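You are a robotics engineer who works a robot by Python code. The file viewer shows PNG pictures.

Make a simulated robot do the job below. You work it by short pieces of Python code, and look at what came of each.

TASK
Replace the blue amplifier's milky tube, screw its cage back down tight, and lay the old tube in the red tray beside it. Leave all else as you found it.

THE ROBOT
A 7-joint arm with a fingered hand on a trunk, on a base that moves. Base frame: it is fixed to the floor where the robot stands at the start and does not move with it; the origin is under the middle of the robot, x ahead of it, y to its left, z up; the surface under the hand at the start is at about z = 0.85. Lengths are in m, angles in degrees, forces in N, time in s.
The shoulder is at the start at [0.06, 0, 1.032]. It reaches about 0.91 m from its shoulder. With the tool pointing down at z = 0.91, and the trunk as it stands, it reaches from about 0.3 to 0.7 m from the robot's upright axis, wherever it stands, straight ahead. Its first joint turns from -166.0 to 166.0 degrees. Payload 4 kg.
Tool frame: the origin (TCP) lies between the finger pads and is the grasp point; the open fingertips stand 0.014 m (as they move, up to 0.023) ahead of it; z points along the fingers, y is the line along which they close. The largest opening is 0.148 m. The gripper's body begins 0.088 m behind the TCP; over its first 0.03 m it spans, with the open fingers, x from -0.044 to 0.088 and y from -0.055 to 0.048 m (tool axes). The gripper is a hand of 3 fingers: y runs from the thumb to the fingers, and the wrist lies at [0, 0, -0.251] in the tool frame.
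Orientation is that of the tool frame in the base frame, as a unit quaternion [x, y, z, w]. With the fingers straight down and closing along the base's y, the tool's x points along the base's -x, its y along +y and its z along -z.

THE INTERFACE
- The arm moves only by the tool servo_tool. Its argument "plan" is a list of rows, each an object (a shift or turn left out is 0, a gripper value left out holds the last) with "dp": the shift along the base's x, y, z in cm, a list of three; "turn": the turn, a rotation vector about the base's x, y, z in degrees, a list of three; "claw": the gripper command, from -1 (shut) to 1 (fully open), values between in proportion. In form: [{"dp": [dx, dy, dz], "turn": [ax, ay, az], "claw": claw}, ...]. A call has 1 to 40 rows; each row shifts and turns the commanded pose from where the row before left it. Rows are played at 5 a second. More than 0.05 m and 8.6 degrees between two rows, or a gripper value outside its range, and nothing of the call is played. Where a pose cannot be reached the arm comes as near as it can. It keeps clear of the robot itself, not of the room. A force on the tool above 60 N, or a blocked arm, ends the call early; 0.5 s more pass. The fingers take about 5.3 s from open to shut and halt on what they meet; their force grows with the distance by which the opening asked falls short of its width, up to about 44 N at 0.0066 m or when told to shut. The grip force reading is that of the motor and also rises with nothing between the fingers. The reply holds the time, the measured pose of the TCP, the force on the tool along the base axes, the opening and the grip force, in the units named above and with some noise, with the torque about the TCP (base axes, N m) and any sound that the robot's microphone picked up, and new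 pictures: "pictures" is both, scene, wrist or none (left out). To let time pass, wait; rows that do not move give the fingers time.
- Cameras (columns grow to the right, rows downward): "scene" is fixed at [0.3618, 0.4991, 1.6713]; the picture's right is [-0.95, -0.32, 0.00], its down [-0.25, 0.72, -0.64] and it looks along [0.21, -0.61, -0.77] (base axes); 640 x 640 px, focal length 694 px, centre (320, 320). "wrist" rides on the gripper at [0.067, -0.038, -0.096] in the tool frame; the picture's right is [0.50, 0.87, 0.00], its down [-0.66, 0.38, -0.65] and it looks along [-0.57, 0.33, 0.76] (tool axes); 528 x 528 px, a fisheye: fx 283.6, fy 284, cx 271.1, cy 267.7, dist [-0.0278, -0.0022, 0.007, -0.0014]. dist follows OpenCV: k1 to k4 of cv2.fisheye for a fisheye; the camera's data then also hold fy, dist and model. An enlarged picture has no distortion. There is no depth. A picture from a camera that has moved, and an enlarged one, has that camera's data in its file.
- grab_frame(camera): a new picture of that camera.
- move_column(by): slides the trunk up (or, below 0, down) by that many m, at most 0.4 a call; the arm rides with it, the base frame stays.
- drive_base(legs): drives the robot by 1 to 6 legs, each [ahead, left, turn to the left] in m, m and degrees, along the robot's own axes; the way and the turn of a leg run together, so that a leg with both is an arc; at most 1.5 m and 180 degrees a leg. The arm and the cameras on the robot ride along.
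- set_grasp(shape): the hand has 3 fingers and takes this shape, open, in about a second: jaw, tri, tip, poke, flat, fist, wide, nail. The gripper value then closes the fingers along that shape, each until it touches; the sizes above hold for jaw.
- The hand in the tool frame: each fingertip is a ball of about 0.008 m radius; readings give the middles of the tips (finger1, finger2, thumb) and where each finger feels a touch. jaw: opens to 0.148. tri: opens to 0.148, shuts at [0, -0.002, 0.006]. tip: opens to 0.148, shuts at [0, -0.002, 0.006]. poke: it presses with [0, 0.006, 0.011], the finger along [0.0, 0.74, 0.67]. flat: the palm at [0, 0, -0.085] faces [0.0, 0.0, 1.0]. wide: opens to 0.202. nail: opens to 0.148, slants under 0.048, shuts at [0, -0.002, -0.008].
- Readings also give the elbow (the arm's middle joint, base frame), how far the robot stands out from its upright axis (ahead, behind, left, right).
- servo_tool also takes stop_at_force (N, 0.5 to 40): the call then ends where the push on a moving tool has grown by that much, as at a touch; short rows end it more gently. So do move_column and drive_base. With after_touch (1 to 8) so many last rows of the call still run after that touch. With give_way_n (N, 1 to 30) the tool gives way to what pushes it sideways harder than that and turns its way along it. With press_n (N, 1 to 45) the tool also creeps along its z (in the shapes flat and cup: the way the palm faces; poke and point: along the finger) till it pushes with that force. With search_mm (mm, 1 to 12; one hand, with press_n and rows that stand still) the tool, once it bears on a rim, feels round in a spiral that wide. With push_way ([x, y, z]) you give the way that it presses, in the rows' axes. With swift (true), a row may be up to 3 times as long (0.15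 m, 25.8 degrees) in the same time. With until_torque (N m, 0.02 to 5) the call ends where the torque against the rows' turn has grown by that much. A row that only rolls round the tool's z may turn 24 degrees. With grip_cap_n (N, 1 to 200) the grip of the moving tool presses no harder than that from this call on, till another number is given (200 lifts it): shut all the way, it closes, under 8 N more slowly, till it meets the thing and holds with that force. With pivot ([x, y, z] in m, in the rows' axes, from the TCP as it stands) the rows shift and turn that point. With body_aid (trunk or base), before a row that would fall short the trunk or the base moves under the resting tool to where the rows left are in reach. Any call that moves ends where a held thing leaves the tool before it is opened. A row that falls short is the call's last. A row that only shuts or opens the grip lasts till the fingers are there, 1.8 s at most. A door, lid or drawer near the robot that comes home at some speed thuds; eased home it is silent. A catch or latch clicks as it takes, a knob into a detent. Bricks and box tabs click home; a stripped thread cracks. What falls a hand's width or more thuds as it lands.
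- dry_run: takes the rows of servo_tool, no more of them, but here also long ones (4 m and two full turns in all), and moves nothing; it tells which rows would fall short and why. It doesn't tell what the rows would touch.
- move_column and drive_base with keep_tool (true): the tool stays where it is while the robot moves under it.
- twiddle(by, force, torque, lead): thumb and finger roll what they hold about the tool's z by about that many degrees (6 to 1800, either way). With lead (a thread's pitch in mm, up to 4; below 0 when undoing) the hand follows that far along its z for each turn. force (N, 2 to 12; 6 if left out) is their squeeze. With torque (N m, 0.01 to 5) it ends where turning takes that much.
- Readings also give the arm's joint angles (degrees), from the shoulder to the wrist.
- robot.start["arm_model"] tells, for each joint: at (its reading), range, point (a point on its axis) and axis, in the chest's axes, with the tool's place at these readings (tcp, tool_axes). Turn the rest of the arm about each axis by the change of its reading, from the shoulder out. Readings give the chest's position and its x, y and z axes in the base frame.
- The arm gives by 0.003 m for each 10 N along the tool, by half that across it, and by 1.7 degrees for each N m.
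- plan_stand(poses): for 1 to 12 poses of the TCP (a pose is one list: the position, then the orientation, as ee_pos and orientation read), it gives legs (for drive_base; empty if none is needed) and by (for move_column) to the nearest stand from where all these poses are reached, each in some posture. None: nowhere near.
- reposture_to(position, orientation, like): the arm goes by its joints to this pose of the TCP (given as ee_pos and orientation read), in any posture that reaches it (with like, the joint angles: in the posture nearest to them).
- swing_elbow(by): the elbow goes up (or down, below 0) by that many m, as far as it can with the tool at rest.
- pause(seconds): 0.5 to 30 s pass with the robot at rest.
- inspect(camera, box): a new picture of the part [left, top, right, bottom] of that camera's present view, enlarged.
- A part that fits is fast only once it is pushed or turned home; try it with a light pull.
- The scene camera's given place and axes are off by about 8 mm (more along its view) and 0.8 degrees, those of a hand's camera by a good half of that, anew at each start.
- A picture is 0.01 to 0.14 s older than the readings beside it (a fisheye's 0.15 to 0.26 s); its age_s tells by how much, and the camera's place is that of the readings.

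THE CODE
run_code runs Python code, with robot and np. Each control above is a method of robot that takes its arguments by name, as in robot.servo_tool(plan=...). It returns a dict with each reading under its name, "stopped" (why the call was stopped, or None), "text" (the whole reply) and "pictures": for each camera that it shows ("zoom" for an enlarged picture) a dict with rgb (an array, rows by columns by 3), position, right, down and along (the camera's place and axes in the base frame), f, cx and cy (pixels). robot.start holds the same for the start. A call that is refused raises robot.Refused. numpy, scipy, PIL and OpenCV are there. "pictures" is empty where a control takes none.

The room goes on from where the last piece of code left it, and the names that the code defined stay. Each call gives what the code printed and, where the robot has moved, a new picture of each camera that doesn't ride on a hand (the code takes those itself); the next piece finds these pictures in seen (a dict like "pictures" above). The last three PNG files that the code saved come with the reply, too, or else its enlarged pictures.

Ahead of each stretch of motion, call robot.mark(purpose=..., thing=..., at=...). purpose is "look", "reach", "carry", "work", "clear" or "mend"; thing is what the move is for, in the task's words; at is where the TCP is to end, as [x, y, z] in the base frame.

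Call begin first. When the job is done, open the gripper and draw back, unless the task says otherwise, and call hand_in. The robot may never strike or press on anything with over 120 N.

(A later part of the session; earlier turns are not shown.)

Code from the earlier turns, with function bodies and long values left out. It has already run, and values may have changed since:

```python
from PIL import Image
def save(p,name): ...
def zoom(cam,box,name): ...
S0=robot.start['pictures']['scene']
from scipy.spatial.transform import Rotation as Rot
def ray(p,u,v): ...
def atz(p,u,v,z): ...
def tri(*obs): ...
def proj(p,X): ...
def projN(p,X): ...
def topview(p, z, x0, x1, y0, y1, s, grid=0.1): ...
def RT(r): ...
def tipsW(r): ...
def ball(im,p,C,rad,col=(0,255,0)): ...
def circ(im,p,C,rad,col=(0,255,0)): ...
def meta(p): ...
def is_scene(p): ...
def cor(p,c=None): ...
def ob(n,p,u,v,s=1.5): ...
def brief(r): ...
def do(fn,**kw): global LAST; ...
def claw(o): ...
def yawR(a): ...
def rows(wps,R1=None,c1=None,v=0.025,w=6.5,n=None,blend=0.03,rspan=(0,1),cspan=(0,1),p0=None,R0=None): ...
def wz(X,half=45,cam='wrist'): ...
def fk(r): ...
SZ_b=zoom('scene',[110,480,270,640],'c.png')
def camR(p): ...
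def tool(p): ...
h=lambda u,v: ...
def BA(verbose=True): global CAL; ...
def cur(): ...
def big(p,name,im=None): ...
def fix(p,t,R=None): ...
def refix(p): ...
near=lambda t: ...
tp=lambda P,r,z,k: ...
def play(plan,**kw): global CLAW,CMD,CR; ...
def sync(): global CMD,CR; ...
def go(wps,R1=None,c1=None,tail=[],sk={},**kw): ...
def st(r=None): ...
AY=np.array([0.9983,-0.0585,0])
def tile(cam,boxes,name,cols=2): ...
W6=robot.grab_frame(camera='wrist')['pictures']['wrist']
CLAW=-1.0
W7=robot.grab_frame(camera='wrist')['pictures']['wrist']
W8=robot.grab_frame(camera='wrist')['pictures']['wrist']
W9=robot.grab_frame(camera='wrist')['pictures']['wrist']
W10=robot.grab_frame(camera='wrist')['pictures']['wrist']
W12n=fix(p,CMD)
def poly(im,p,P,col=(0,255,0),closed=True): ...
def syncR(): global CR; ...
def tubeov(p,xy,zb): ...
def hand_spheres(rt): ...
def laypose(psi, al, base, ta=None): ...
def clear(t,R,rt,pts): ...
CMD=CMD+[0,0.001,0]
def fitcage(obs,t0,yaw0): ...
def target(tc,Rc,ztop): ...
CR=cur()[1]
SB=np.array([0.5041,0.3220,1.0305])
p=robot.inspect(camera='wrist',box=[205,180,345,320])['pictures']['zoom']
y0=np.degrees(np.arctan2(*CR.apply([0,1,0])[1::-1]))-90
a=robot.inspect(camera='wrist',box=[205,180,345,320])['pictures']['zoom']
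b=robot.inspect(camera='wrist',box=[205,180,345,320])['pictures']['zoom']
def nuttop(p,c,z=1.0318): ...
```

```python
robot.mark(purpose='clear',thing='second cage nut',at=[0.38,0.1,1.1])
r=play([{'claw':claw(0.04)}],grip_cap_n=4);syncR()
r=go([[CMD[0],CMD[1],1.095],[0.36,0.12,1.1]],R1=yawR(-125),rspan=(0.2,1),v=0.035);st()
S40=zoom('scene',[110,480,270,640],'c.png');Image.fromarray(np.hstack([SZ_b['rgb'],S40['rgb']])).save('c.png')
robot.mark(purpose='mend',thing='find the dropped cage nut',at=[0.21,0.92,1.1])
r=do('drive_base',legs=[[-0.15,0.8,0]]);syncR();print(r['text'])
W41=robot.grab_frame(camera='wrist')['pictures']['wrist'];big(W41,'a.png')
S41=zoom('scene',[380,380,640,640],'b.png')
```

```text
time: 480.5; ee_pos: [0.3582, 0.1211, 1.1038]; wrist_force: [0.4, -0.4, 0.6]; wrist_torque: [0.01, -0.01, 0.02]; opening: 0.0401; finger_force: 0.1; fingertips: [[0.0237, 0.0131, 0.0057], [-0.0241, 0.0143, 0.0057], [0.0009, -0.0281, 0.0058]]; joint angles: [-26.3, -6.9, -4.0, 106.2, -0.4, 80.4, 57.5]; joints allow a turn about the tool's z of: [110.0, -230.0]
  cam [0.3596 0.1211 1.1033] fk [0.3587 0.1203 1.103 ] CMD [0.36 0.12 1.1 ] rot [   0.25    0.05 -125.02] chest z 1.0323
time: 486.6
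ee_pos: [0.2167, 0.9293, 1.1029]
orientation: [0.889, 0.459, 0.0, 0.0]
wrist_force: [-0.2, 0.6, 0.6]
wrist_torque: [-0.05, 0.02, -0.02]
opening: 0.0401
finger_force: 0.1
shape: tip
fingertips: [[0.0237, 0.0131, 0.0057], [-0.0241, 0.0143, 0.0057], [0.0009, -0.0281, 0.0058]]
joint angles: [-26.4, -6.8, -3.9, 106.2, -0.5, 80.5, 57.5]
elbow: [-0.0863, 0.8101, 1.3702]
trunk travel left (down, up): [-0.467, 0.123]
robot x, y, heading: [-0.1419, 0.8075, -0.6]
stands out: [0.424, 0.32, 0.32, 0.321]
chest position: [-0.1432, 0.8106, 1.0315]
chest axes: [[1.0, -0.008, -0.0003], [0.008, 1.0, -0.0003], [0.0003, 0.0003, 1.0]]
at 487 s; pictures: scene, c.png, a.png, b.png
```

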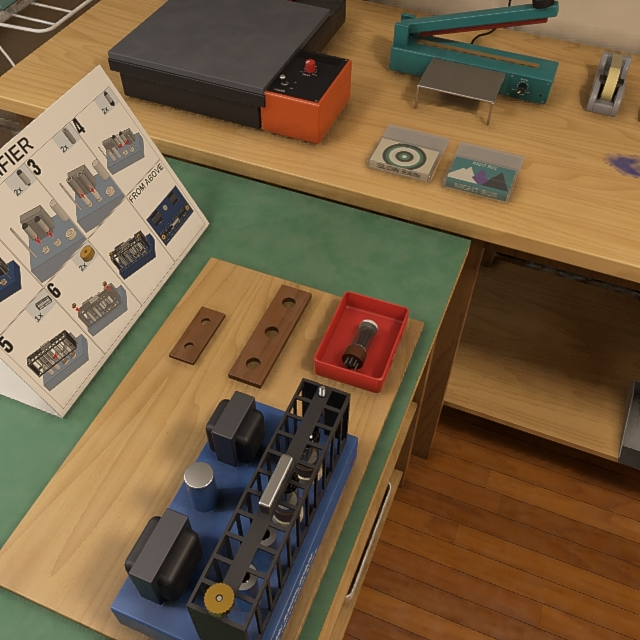

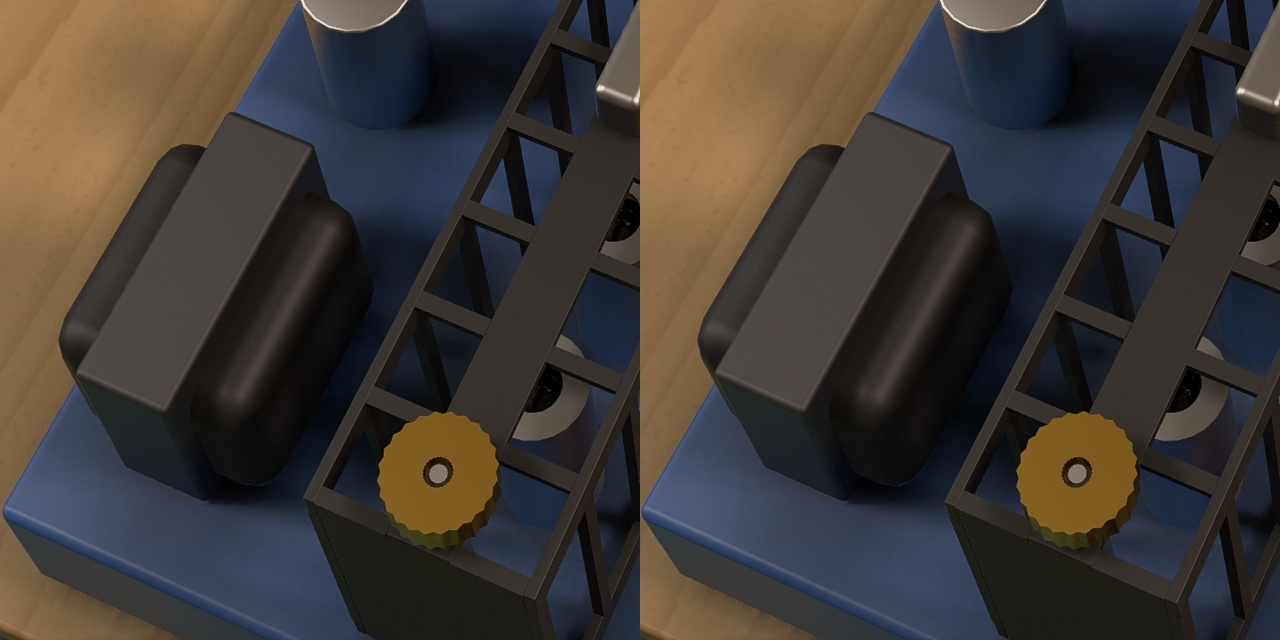

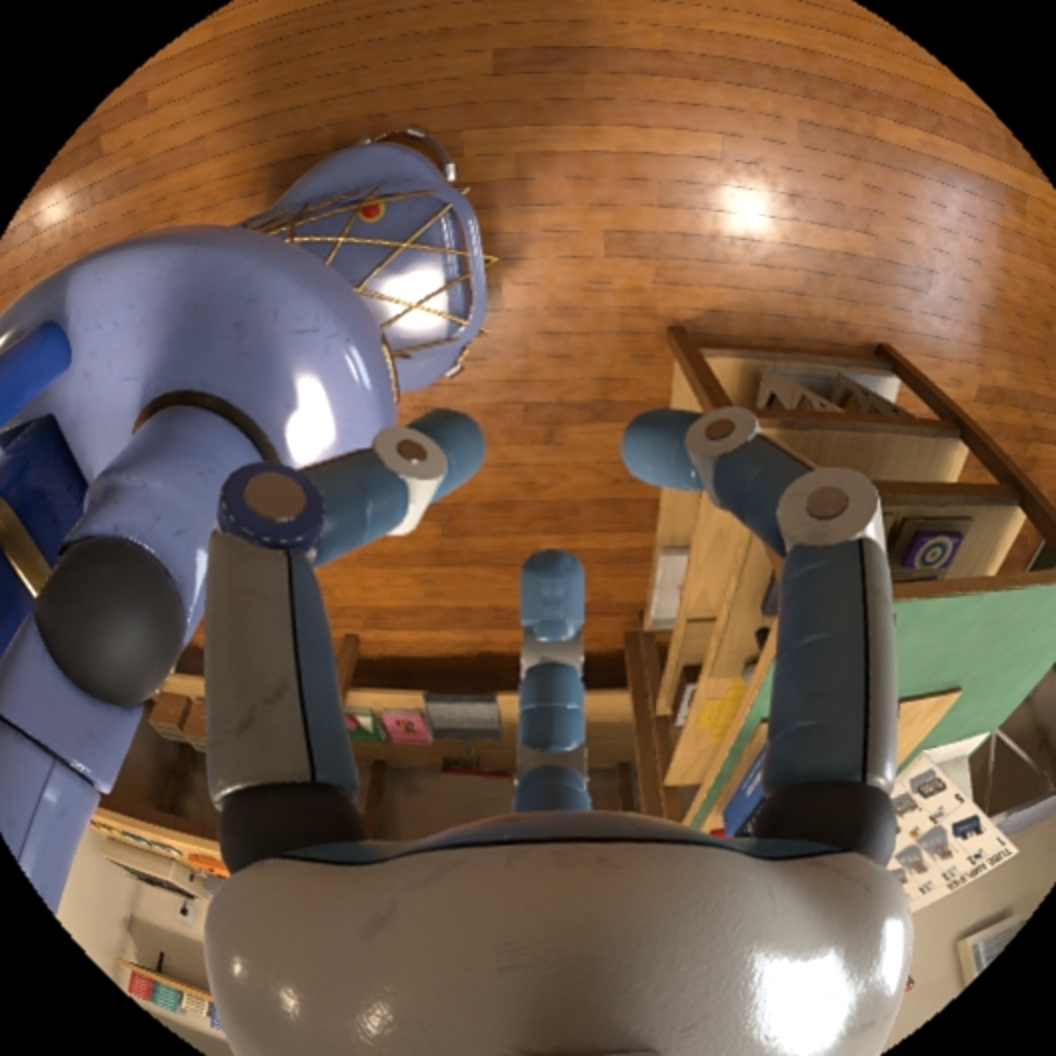

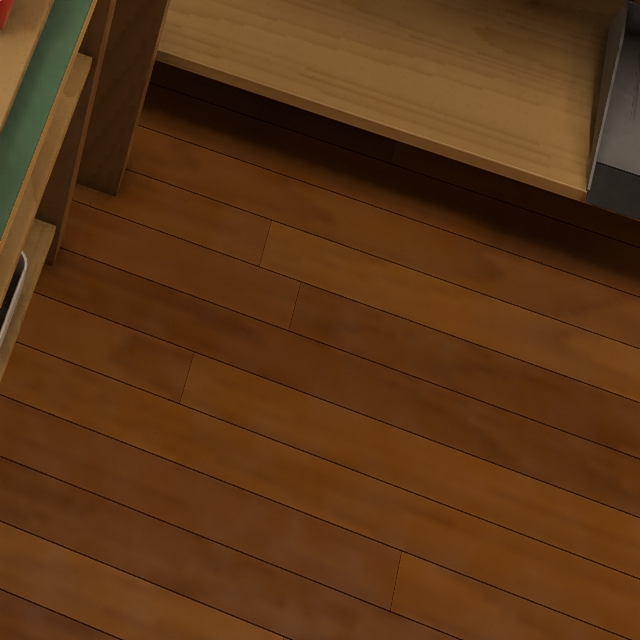

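```python
TA=tile('wrist',[[155,250,265,360],[240,230,340,330],[220,150,330,260],[165,310,255,400],[330,150,450,270],[430,140,528,238]],'a.png',3)
TB=tile('wrist',[[130,60,260,190],[440,330,528,418],[280,300,360,380],[420,220,528,328],[60,300,140,380],[230,40,360,170]],'b.png',3)
def lookR(psi,pitch):
    # hand points to azimuth psi, pitched down by pitch, camera beneath (finger2 on top)
    ps=np.radians(psi);ax=np.array([np.sin(ps),-np.cos(ps),0])
    return Rot.from_rotvec(ax*np.radians(90-pitch))*yawR(psi-30)
for psi,pos in((-50,[0.22,0.30,0.12]),(-50,[0.25,0.35,0.12]),(80,[0.25,1.42,0.12])):
    print(robot.plan_stand(poses=[pos+list(lookR(psi,20).as_quat())])['text'])
```

```text
legs: [[0.0, -0.075, 0.0]]
by: -0.4
legs: [[0.0, -0.075, 0.0]]
by: -0.4
legs: [[0.075, 0.15, 0.0]]
by: -0.4
at 487 s; pictures: scene, a.png, b.png
```

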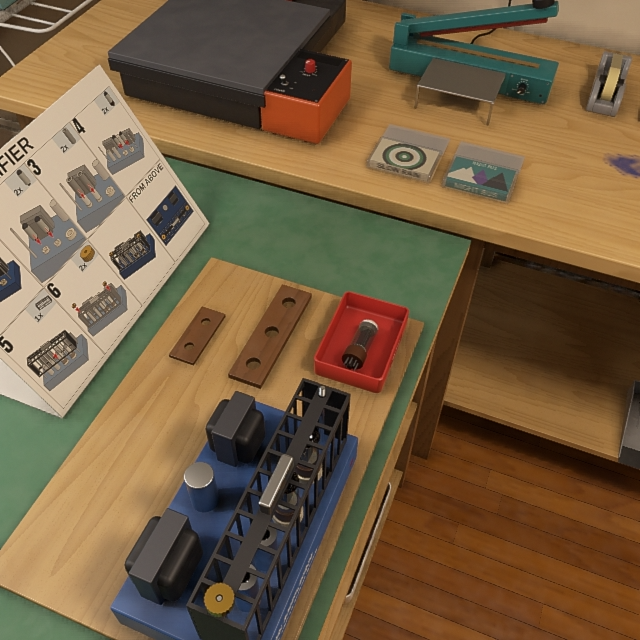

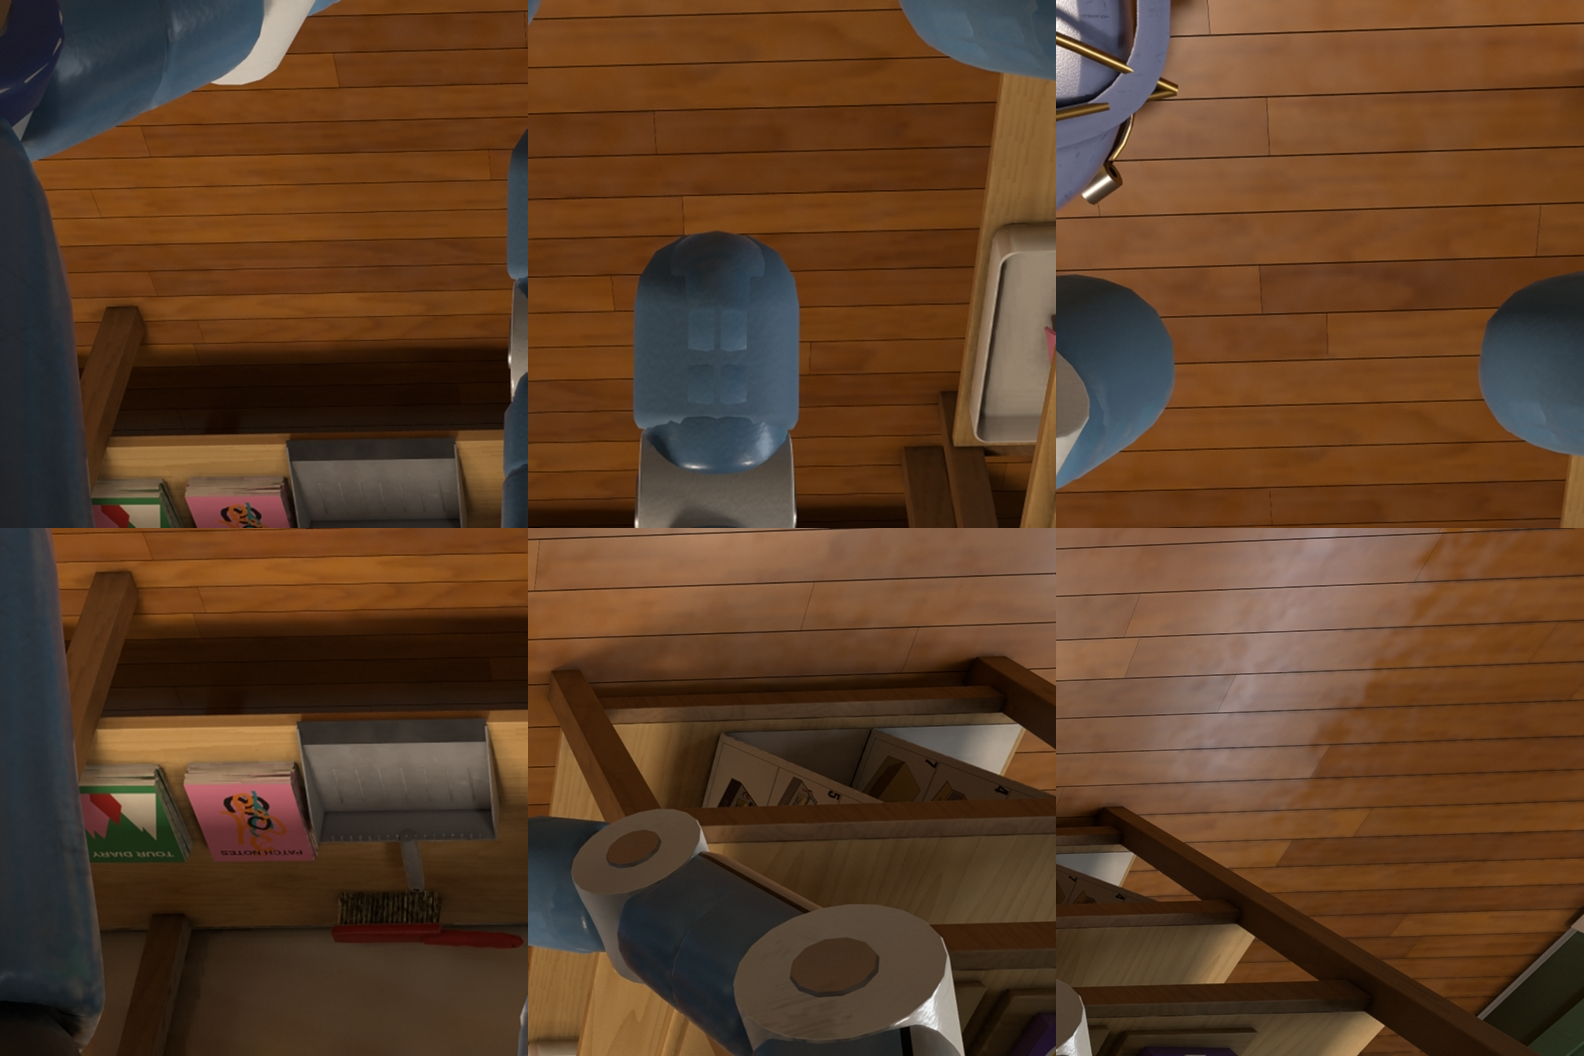

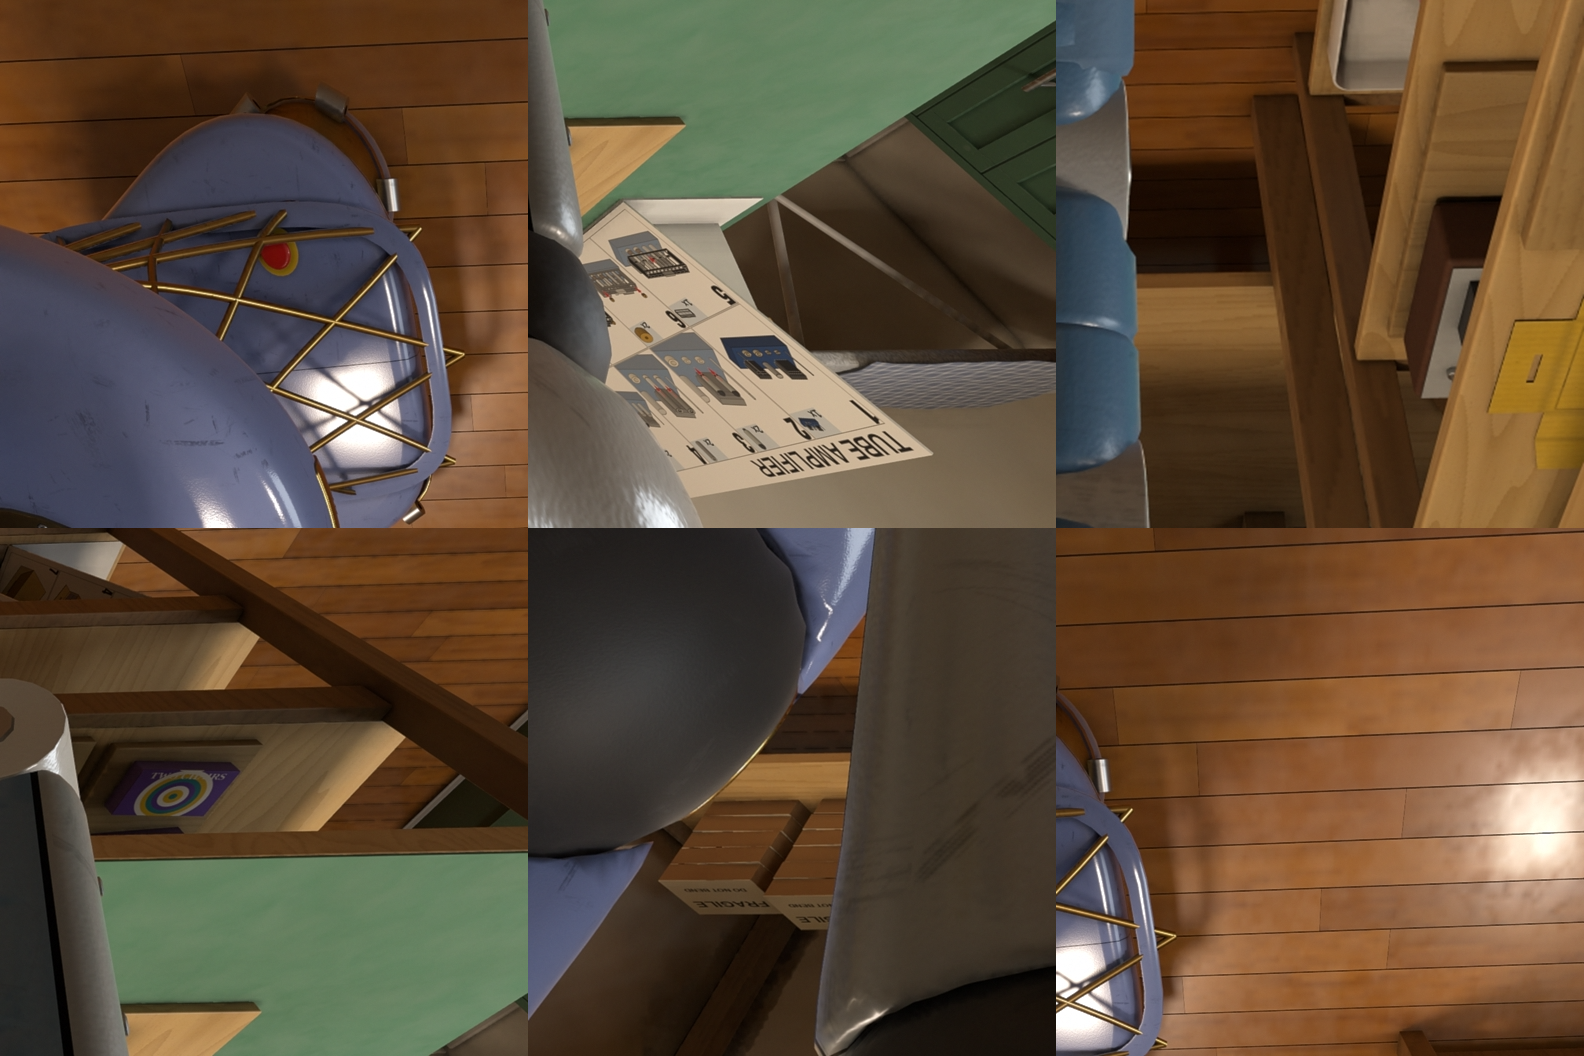

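```python
robot.mark(purpose='mend',thing='find the dropped cage nut',at=[0.33,1.25,0.11])
r=do('move_column',by=-0.4);syncR();print(r['text'])
def rows2(poses,n=None,v=0.04,w=8.0,c1=None):
    """through several poses (position, rotation) at an even pace, eased at both ends"""
    from scipy.spatial.transform import Slerp
    P=np.array([CMD]+[p for p,_ in poses],float);Rs=[CR]+[R for _,R in poses]
    seg=[max(np.linalg.norm(P[i+1]-P[i])/v,np.degrees((Rs[i+1]*Rs[i].inv()).magnitude())/w) for i in range(len(poses))]
    s=np.r_[0,np.cumsum(seg)];n=n or int(np.ceil(s[-1]))+3
    t=np.arange(n)+.5;sp=np.minimum(1,np.minimum(t,n-t)/3);u=np.clip(np.r_[0,np.cumsum(sp)]/sp.sum()*s[-1],0,s[-1])
    Q=np.stack([np.interp(u,s,P[:,k]) for k in range(3)],1);RR=Slerp(s,Rot.concatenate(Rs))(u);out=[]
    for i in range(n):
        row={'dp':((Q[i+1]-Q[i])*100).tolist(),'turn':(RR[i+1]*RR[i].inv()).as_rotvec(degrees=True).tolist()}
        if c1 is not None: row['claw']=float(CLAW+(c1-CLAW)*(i+1)/n)
        out.append(row)
    return out
plan=rows2([([0.40,0.98,0.45],lookR(-5,70)),([0.42,1.13,0.24],lookR(55,45)),([0.31,1.25,0.115],lookR(95,25))],c1=claw(0.06))
print(len(plan));print(robot.dry_run(plan=plan)['text'])
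```

```text
time: 491.7
ee_pos: [0.217, 0.9286, 0.7033]
orientation: [0.889, 0.459, 0.001, 0.0]
wrist_force: [-0.4, -0.1, 0.4]
wrist_torque: [0.02, -0.01, 0.01]
opening: 0.0401
finger_force: 0.1
shape: tip
fingertips: [[0.0237, 0.0131, 0.0057], [-0.0241, 0.0143, 0.0057], [0.0009, -0.0281, 0.0058]]
joint angles: [-26.2, -6.8, -3.8, 105.9, -0.5, 80.7, 57.5]
elbow: [-0.0862, 0.806, 0.9703]
trunk travel left (down, up): [-0.067, 0.523]
robot x, y, heading: [-0.1419, 0.8074, -0.6]
stands out: [0.424, 0.32, 0.32, 0.321]
chest position: [-0.1424, 0.811, 0.6301]
chest axes: [[1.0, -0.0079, 0.0], [0.0079, 1.0, -0.0001], [0.0, 0.0001, 1.0]]
29
every row is in reach
fingertips at the last pose, as now bent (base frame): [[0.286, 1.247, 0.1], [0.308, 1.267, 0.137], [0.334, 1.251, 0.1]]
at 492 s; pictures: scene
```

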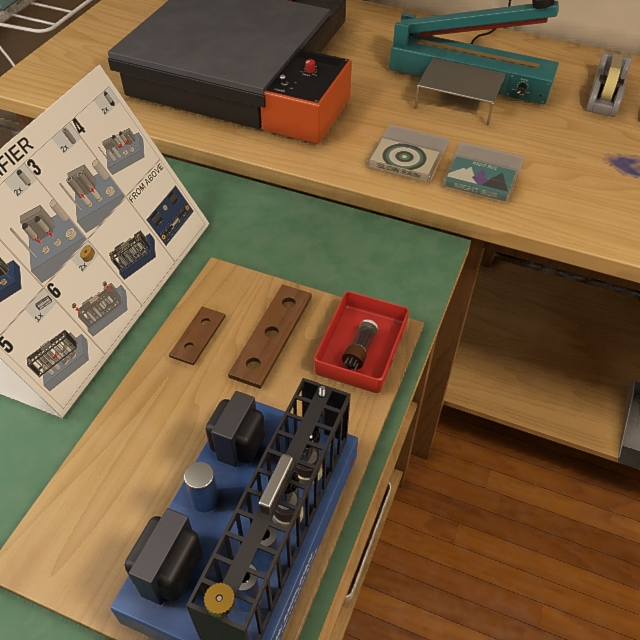

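```python
plan=rows2([([0.42,0.88,0.42],lookR(-70,60)),([0.52,0.76,0.11],lookR(-52,25))],c1=claw(0.06))
d=robot.dry_run(plan=plan);print(d['text'])
if 'every row is in reach' in d['text']:
    r=play(plan);st()
    W42=robot.grab_frame(camera='wrist')['pictures']['wrist'];big(W42,'a.png');print(meta(W42))
```

```text
every row is in reach
fingertips at the last pose, as now bent (base frame): [[0.538, 0.775, 0.094], [0.53, 0.746, 0.132], [0.5, 0.745, 0.094]]
time: 496.9; ee_pos: [0.5215, 0.7632, 0.1111]; wrist_force: [-1.2, -0.2, 0.4]; wrist_torque: [0.01, -0.02, 0.01]; opening: 0.0586; finger_force: 0.0; fingertips: [[0.0323, 0.0185, 0.006], [-0.0336, 0.0192, 0.0053], [-0.0008, -0.0381, 0.006]]; joint angles: [-33.4, 113.5, -36.2, 45.5, -51.8, 41.1, 84.8]; joints allow a turn about the tool's z of: [90.0, -260.0]
  cam [0.5219 0.763  0.111 ] fk [0.5221 0.7635 0.1096] CMD [0.52 0.76 0.11] rot [-13.66 -68.83 -72.39] chest z 0.6304
{'position': array([0.4486, 0.8568, 0.082 ]), 'right': array([ 0.789 ,  0.6143, -0.0044]), 'down': array([-0.1632,  0.2165,  0.9625]), 'along': array([ 0.5923, -0.7587,  0.2711]), 'f': 283.6, 'cx': 271.1, 'cy': 267.7, 'fy': 284.0, 'dist': array([-0.0278, -0.0022,  0.007 , -0.0014]), 'model': 'fisheye', 'age_s': 0.185}
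at 497 s; pictures: scene, a.png
```

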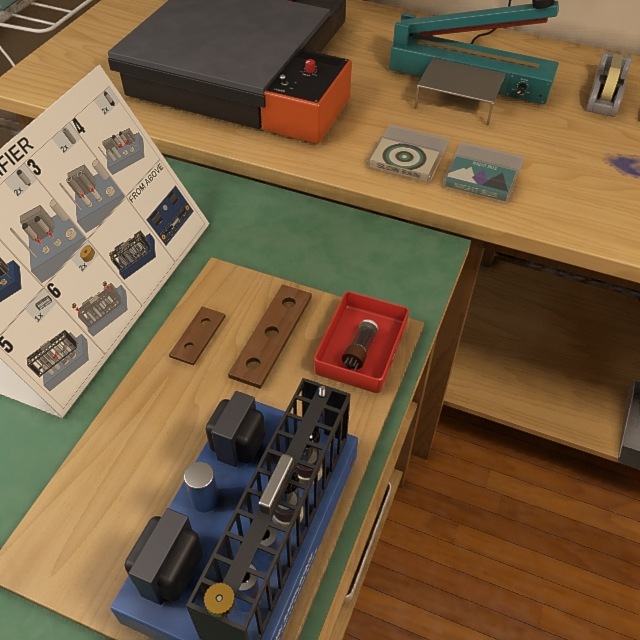

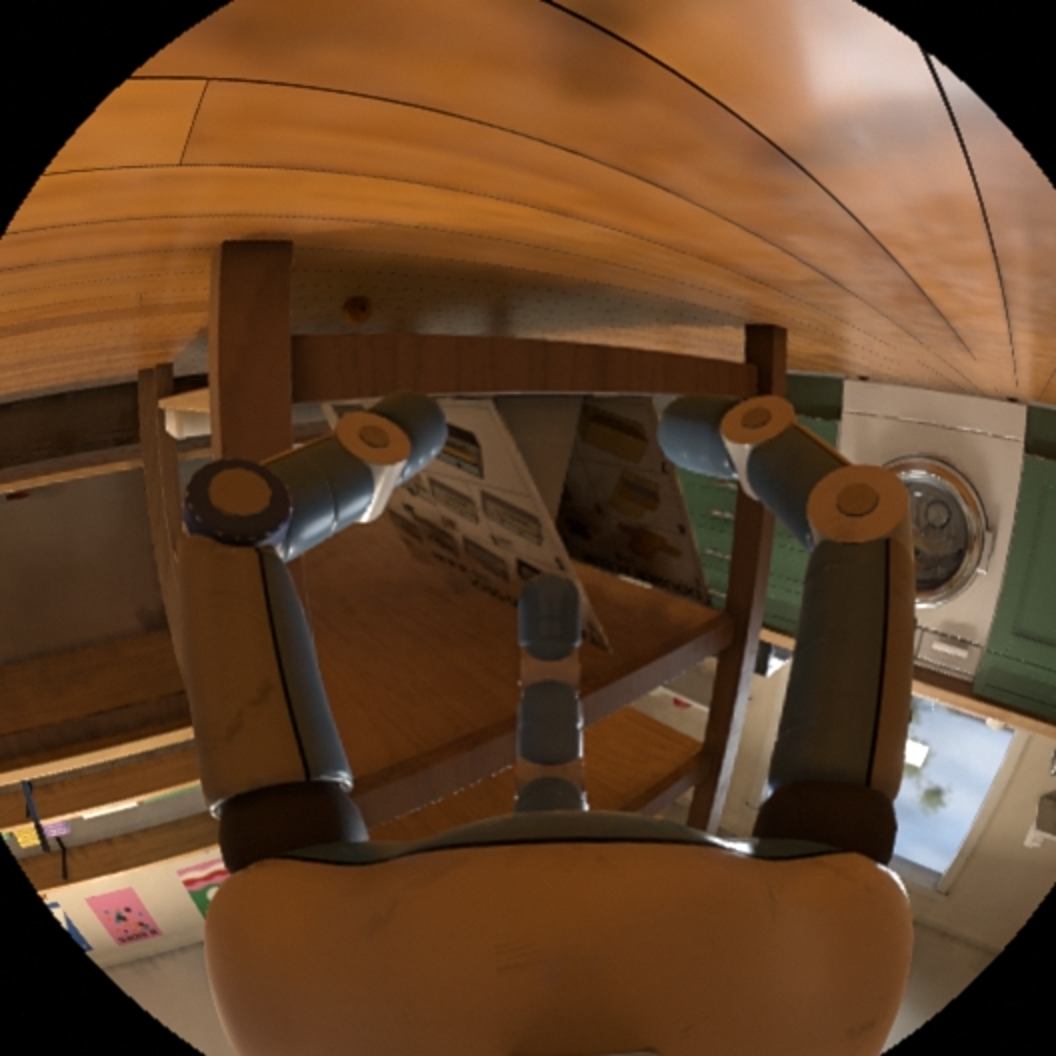

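```python
syncR()
W42n=fix(robot.inspect(camera='wrist',box=[153,130,203,180])['pictures']['zoom'],CMD)
W42w=fix(robot.inspect(camera='wrist',box=[60,90,230,260])['pictures']['zoom'],CMD)
W42r=fix(robot.inspect(camera='wrist',box=[270,110,410,250])['pictures']['zoom'],CMD)
def bright(p,g=0.6): return (255*(p['rgb']/255.)**g).astype(np.uint8)
big(W42n,'a.png',bright(W42n));big(W42w,'b.png',bright(W42w));big(W42r,'c.png',bright(W42r))
print(atz(cor(W42),*h(357,296),0))
```

```text
[0.6058 0.3803 0.    ]
at 497 s; pictures: a.png, b.png, c.png
```

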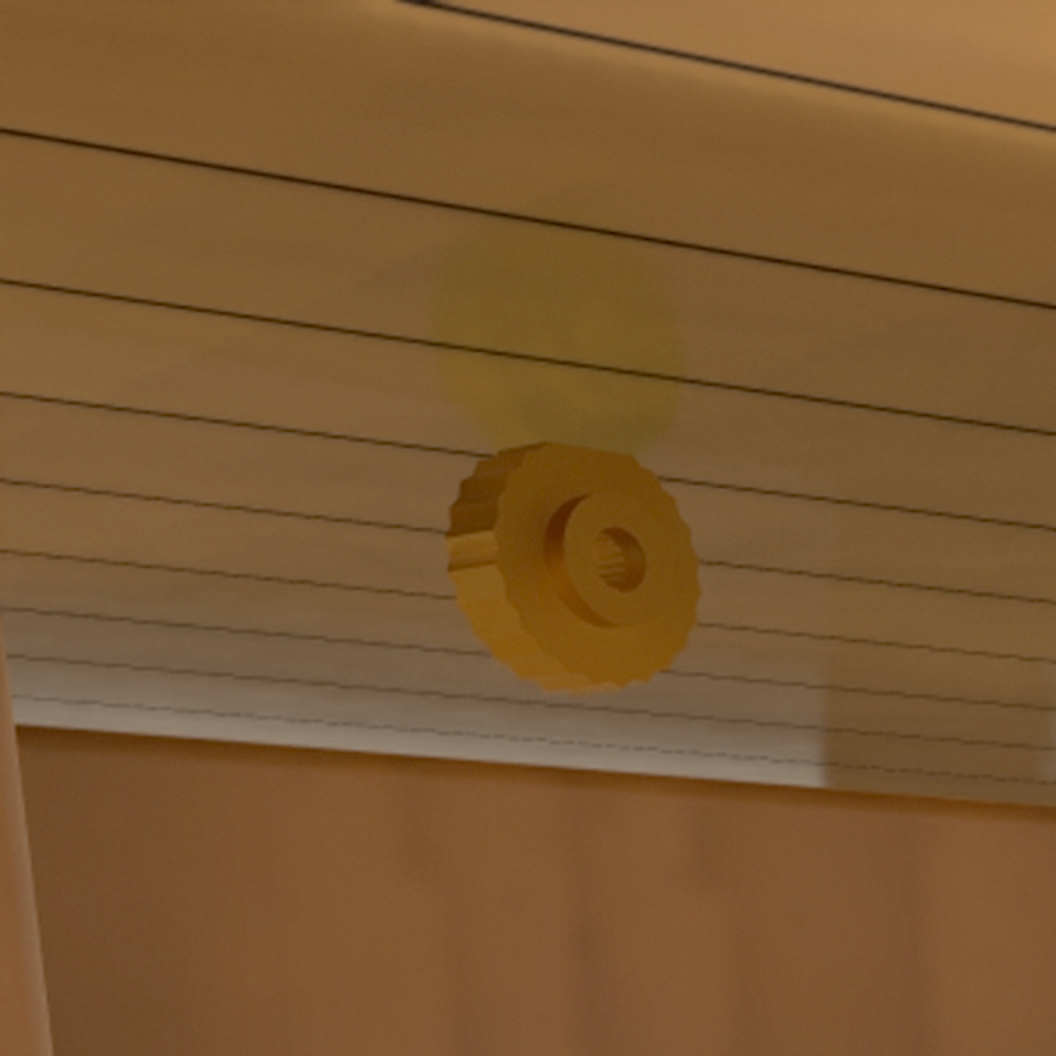

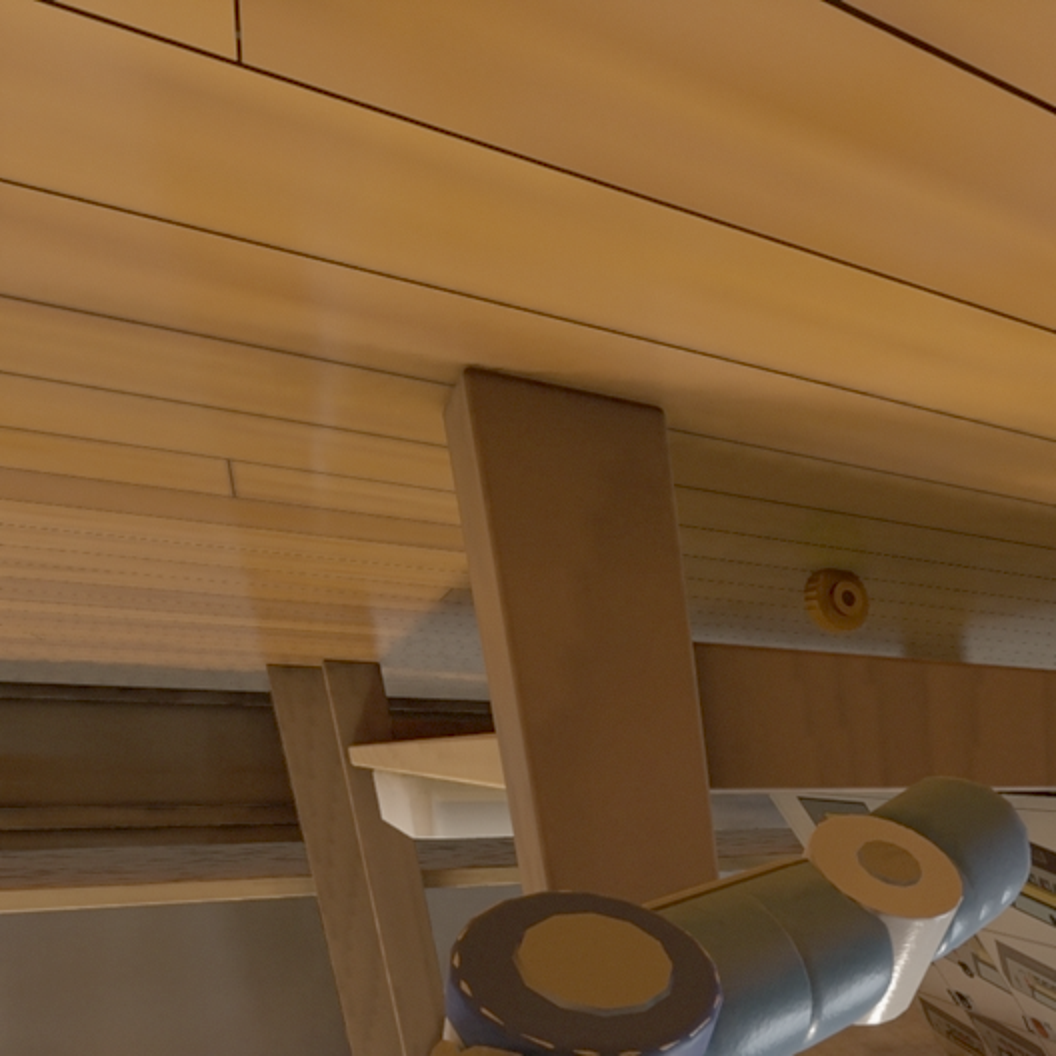

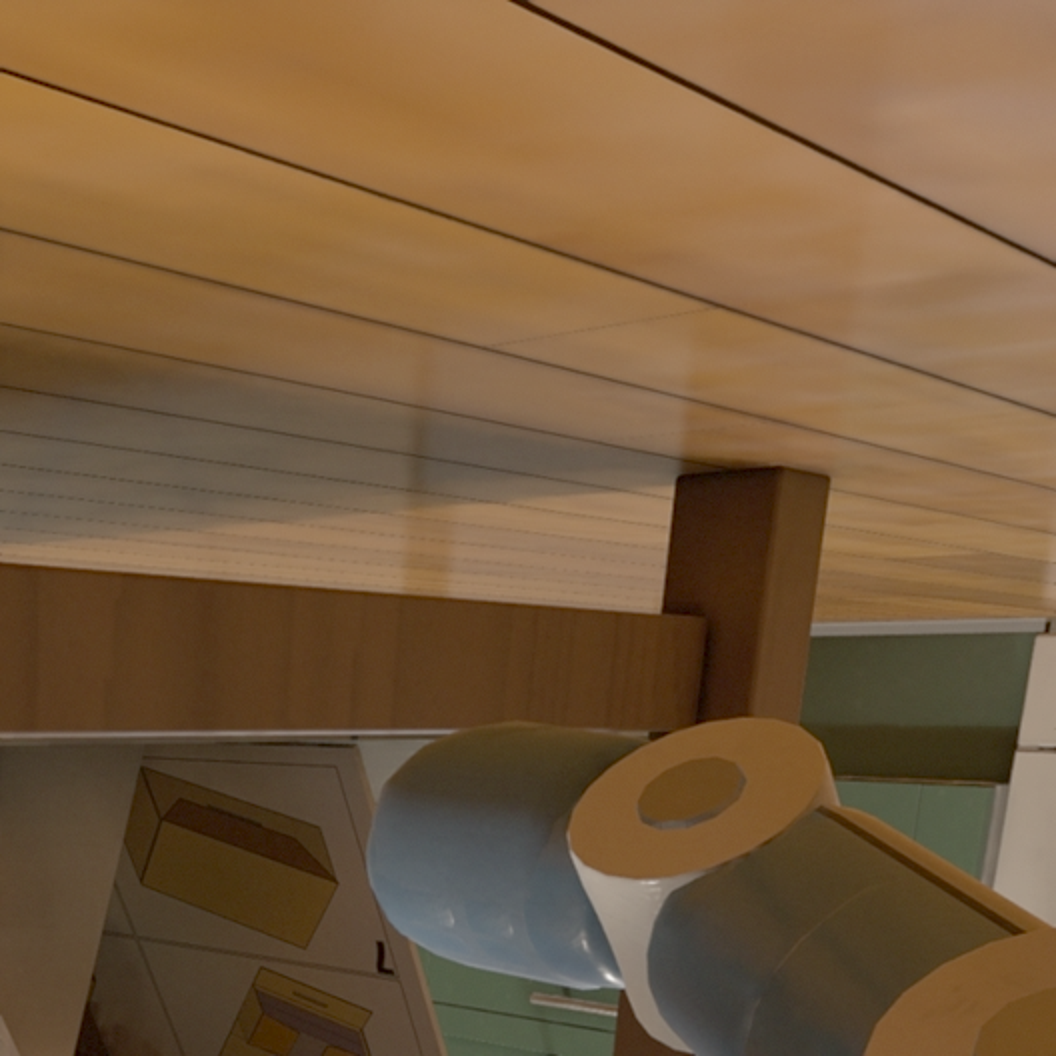

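```python
q=cor(W42n);print('cam',q['position'])
print('floor contact',atz(q,*h(560,447),0))
o,d1=ray(q,*h(590,444));o,d2=ray(q,*h(603,692));o,dc=ray(q,*h(572,567));D=0.026/np.arccos(d1@d2);print('by size',o+dc*D)
q=cor(W42w)
L1,L2,L3=[atz(q,*h(u,v),0) for u,v in[(467,367),(663,409),(444,411)]];print('leg',L1,L2,L3)
def aty(p,u,v,y):
    o,d=ray(p,u,v);return o+d*(y-o[1])/d[1]
print('rail',aty(q,*h(693,643),L2[1]-0.005),aty(q,*h(710,787),L2[1]-0.005))
print('far shelf corner',aty(q,*h(350,747),-0.36),aty(q,*h(353,765),-0.36))
q2=cor(W42r);print('rear leg',[atz(q2,*h(u,v),0) for u,v in[(677,477),(780,466),(830,477)]])
for z in(0.09,0.1):
    print('shelf front top edge',z,[atz(cor(W9),*h(u,v),z) for u,v in[(478,270),(300,217),(110,172)]],[atz(cor(W7),*h(u,v),z) for u,v in[(479,311),(484,150)]])
def atplane(p,u,v,P,n):
    o,d=ray(p,u,v);return o+d*((np.array(P)-o)@n)/(d@n)
E=atz(cor(W7),*h(479,311),0.095)
print('front face',atplane(q,*h(495,733),E,AY),atplane(q,*h(503,788),E,AY))
W42s=fix(robot.inspect(camera='wrist',box=[62,170,122,230])['pictures']['zoom'],CMD);big(W42s,'a.png',bright(W42s))
```

```text
cam [0.4392 0.8657 0.0796]
floor contact [0.6065 0.3797 0.    ]
by size [0.6062 0.3814 0.0128]
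leg [0.4655 0.5711 0.    ] [0.5039 0.5683 0.    ] [0.4628 0.5318 0.    ]
rail [0.5057 0.5633 0.0516] [0.5058 0.5633 0.0875]
far shelf corner [ 0.4133 -0.36    0.0757] [ 0.4128 -0.36    0.0913]
rear leg [array([1.0225, 0.4989, 0.    ]), array([1.0212, 0.5387, 0.    ]), array([1.0612, 0.5358, 0.    ])]
shelf front top edge 0.09 [array([0.4631, 0.5208, 0.09  ]), array([0.455, 0.147, 0.09 ]), array([ 0.4207, -0.3654,  0.09  ])] [array([0.4678, 0.5302, 0.09  ]), array([0.4493, 0.199 , 0.09  ])]
shelf front top edge 0.1 [array([0.4604, 0.5211, 0.1   ]), array([0.4524, 0.1507, 0.1   ]), array([ 0.4183, -0.3568,  0.1   ])] [array([0.4666, 0.5269, 0.1   ]), array([0.4482, 0.1988, 0.1   ])]
front face [0.465  0.4913 0.0738] [0.4649 0.4889 0.0895]
at 497 s; pictures: a.png
```

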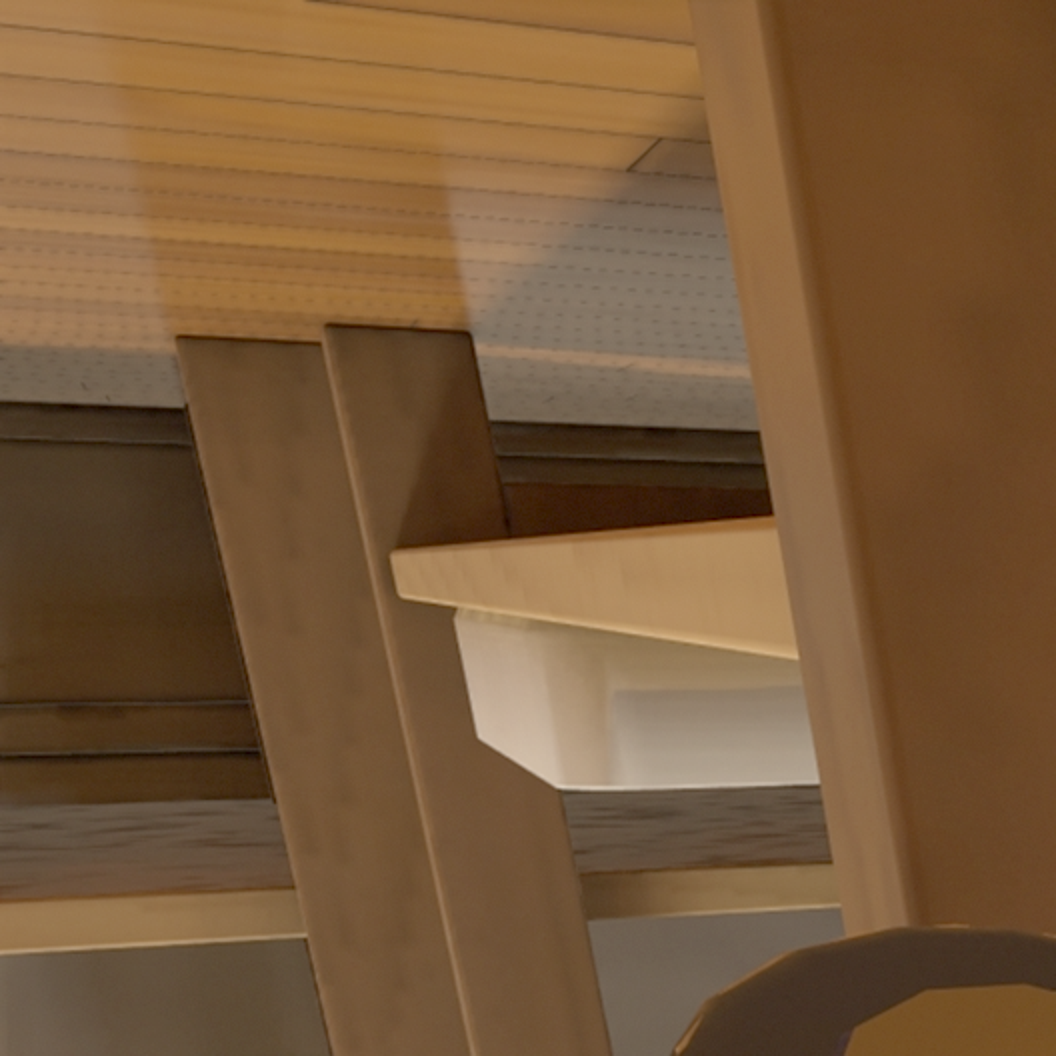

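```python
NUT=np.array([0.606,0.381,0.013])
plan=rows2([([0.50,0.98,0.36],lookR(20,60)),([0.20,1.33,0.62],lookR(105,55))])
d=robot.dry_run(plan=plan);print(d['text'])
if 'every row is in reach' in d['text']:
    robot.mark(purpose='mend',thing='find a tool to fish out the dropped nut',at=[0.20,1.33,0.62])
    r=play(plan);st();syncR()
    W43=fix(robot.grab_frame(camera='wrist')['pictures']['wrist'],CMD);big(W43,'a.png')
```

```text
every row is in reach
fingertips at the last pose, as now bent (base frame): [[0.17, 1.307, 0.603], [0.19, 1.36, 0.636], [0.233, 1.323, 0.603]]
time: 502.7; ee_pos: [0.1999, 1.3278, 0.6202]; wrist_force: [0.2, 0.5, 0.0]; wrist_torque: [0.0, -0.02, -0.03]; opening: 0.059; finger_force: 0.0; fingertips: [[0.0323, 0.0185, 0.006], [-0.0336, 0.0192, 0.0053], [-0.0008, -0.0381, 0.006]]; joint angles: [-96.2, 63.7, -93.5, 86.1, -81.0, -98.2, 27.1]; joints allow a turn about the tool's z of: [140.0, -200.0]
  cam [0.1994 1.3269 0.6195] fk [0.1994 1.3286 0.6182] CMD [0.2  1.33 0.62] rot [ 34.64 -14.09  72.21] chest z 0.6298
at 503 s; pictures: scene, a.png
```

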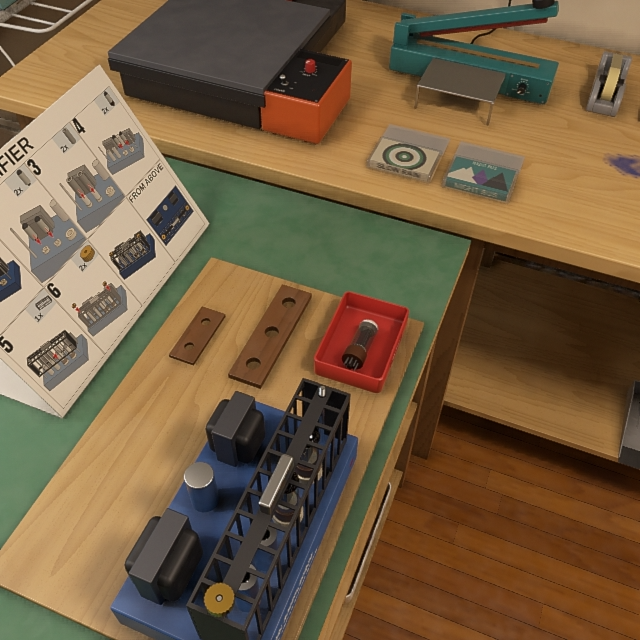

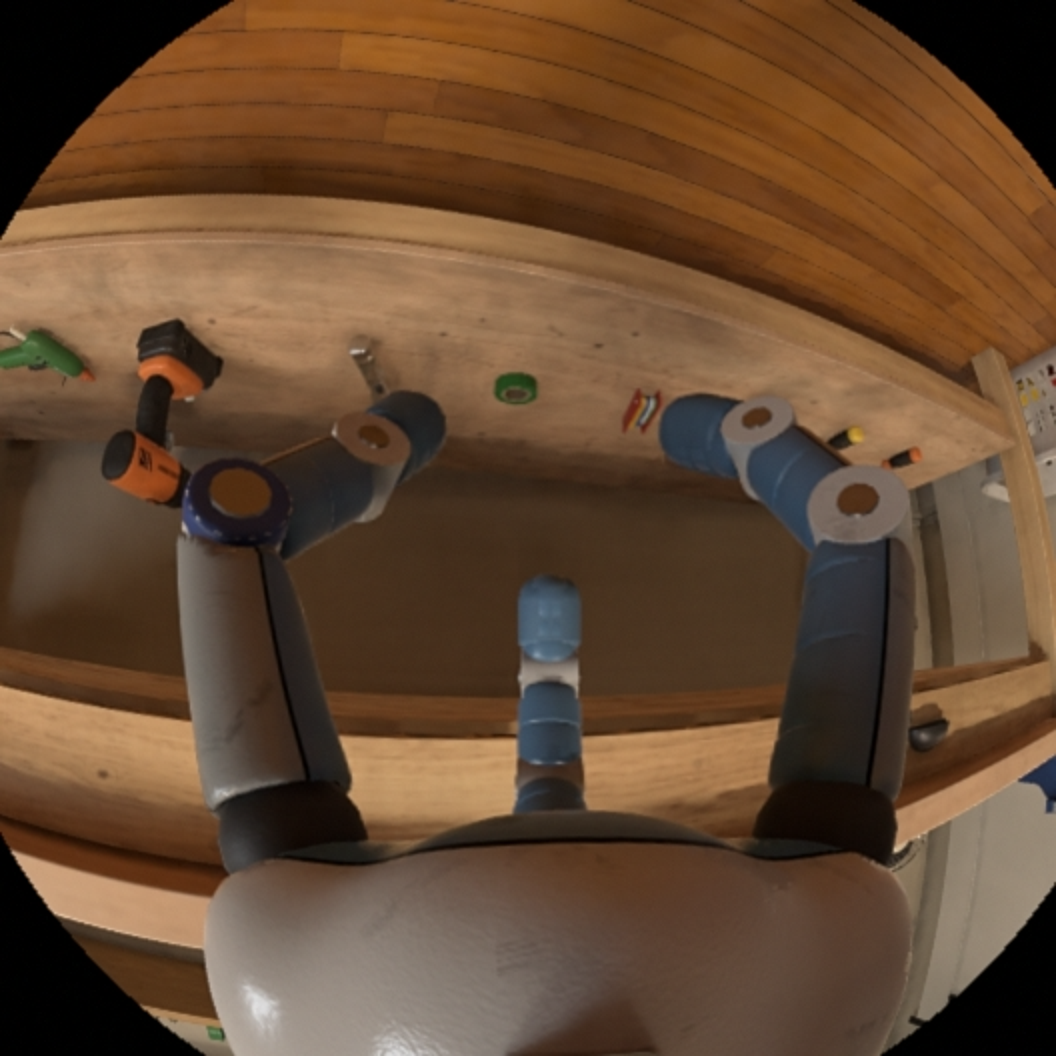

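```python
W43a=fix(robot.inspect(camera='wrist',box=[400,190,470,260])['pictures']['zoom'],CMD);W43b=fix(robot.inspect(camera='wrist',box=[160,155,220,215])['pictures']['zoom'],CMD)
Image.fromarray(np.hstack([W43a['rgb'],W43b['rgb']])).save('a.png')
def T2(*o): return tri(*[(cor(p),*h(u,v)) for p,u,v in o])
print('tape',T2((W43,516,394),(W7,611,745),(W8,128,570)))
y_=T2((W43,857,435),(W6,676,789));o_=T2((W43,917,454),(W6,718,792));print('yellow end',y_,'orange end',o_)
print('yellow tip',atz(cor(W6),*h(656,803),y_[0][2]-0.01),'orange tip',atz(cor(W6),*h(695,806),y_[0][2]-0.01))
print('spanner',T2((W43,360,343),(W8,86,509),(W9,1000,486)),T2((W8,79,545),(W9,1035,493)))
print('bench leg',atz(cor(W43),*h(993,347),0),atz(cor(W43),*h(972,358),0),atz(cor(W9),*h(711,630),0))
print('shelf edge',[atz(cor(W43),*h(u,v),y_[0][2]-0.013) for u,v in[(250,238),(600,290),(900,392)]])
print('apron',[aty(cor(W43),*h(u,v),1.68) for u,v in[(420,738),(700,728),(420,822),(100,845),(100,925)]])
crop=lambda p,u,v,r=40:np.array(Image.fromarray(p['rgb'][v-r:v+r,u-r:u+r]).resize((640,640),Image.BICUBIC))
Image.fromarray(np.hstack([crop(W6,340,395),crop(W41,235,370)])).save('b.png')
Image.fromarray(np.hstack([crop(W10,40,390),crop(W41,85,425)])).save('c.png')
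for z in(0.18,0.22): print('brush',atz(cor(W41),*h(441,770),z),atz(cor(W41),*h(513,773),z),'shelf front',atz(cor(W41),*h(460,692),z-0.02),atz(cor(S0),520,425,z-0.02))
```

```text
tape (array([0.0925, 1.9087, 0.2643]), [0.002148766063334298, 0.005365835307710884, 0.003222554183893232])
yellow end (array([-0.5045,  1.8396,  0.2658]), [0.0010023936664285376, 0.0010023936664288527]) orange end (array([-0.7034,  1.851 ,  0.2673]), [0.0012336158258083193, 0.0012336158258084585])
yellow tip [-0.4925  2.0022  0.2558] orange tip [-0.6888  2.0245  0.2558]
spanner (array([0.3089, 1.7987, 0.2809]), [0.004761535432421649, 0.004093118366165598, 0.0009067229772261907]) (array([0.2576, 1.8958, 0.325 ]), [0.005342482969033887, 0.005342482969034216])
bench leg [-0.9709  1.7115  0.    ] [-0.9633  1.7784  0.    ] [1.2803 1.5728 0.    ]
shelf edge [array([0.4306, 1.637 , 0.2528]), array([0.0499, 1.6656, 0.2528]), array([-0.4768,  1.6991,  0.2528])]
apron [array([0.2139, 1.68  , 0.7116]), array([-0.046 ,  1.68  ,  0.7103]), array([0.2146, 1.68  , 0.7855]), array([0.5204, 1.68  , 0.8476]), array([0.536 , 1.68  , 0.9369])]
brush [-0.401  -1.1186  0.18  ] [-0.0993 -1.1487  0.18  ] shelf front [-0.1999 -0.5467  0.16  ] [ 0.1664 -0.5491  0.16  ]
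brush [-0.3768 -1.0357  0.22  ] [-0.0868 -1.0646  0.22  ] shelf front [-0.1838 -0.4872  0.2   ] [ 0.1715 -0.5213  0.2   ]
at 503 s; pictures: a.png, b.png, c.png
```

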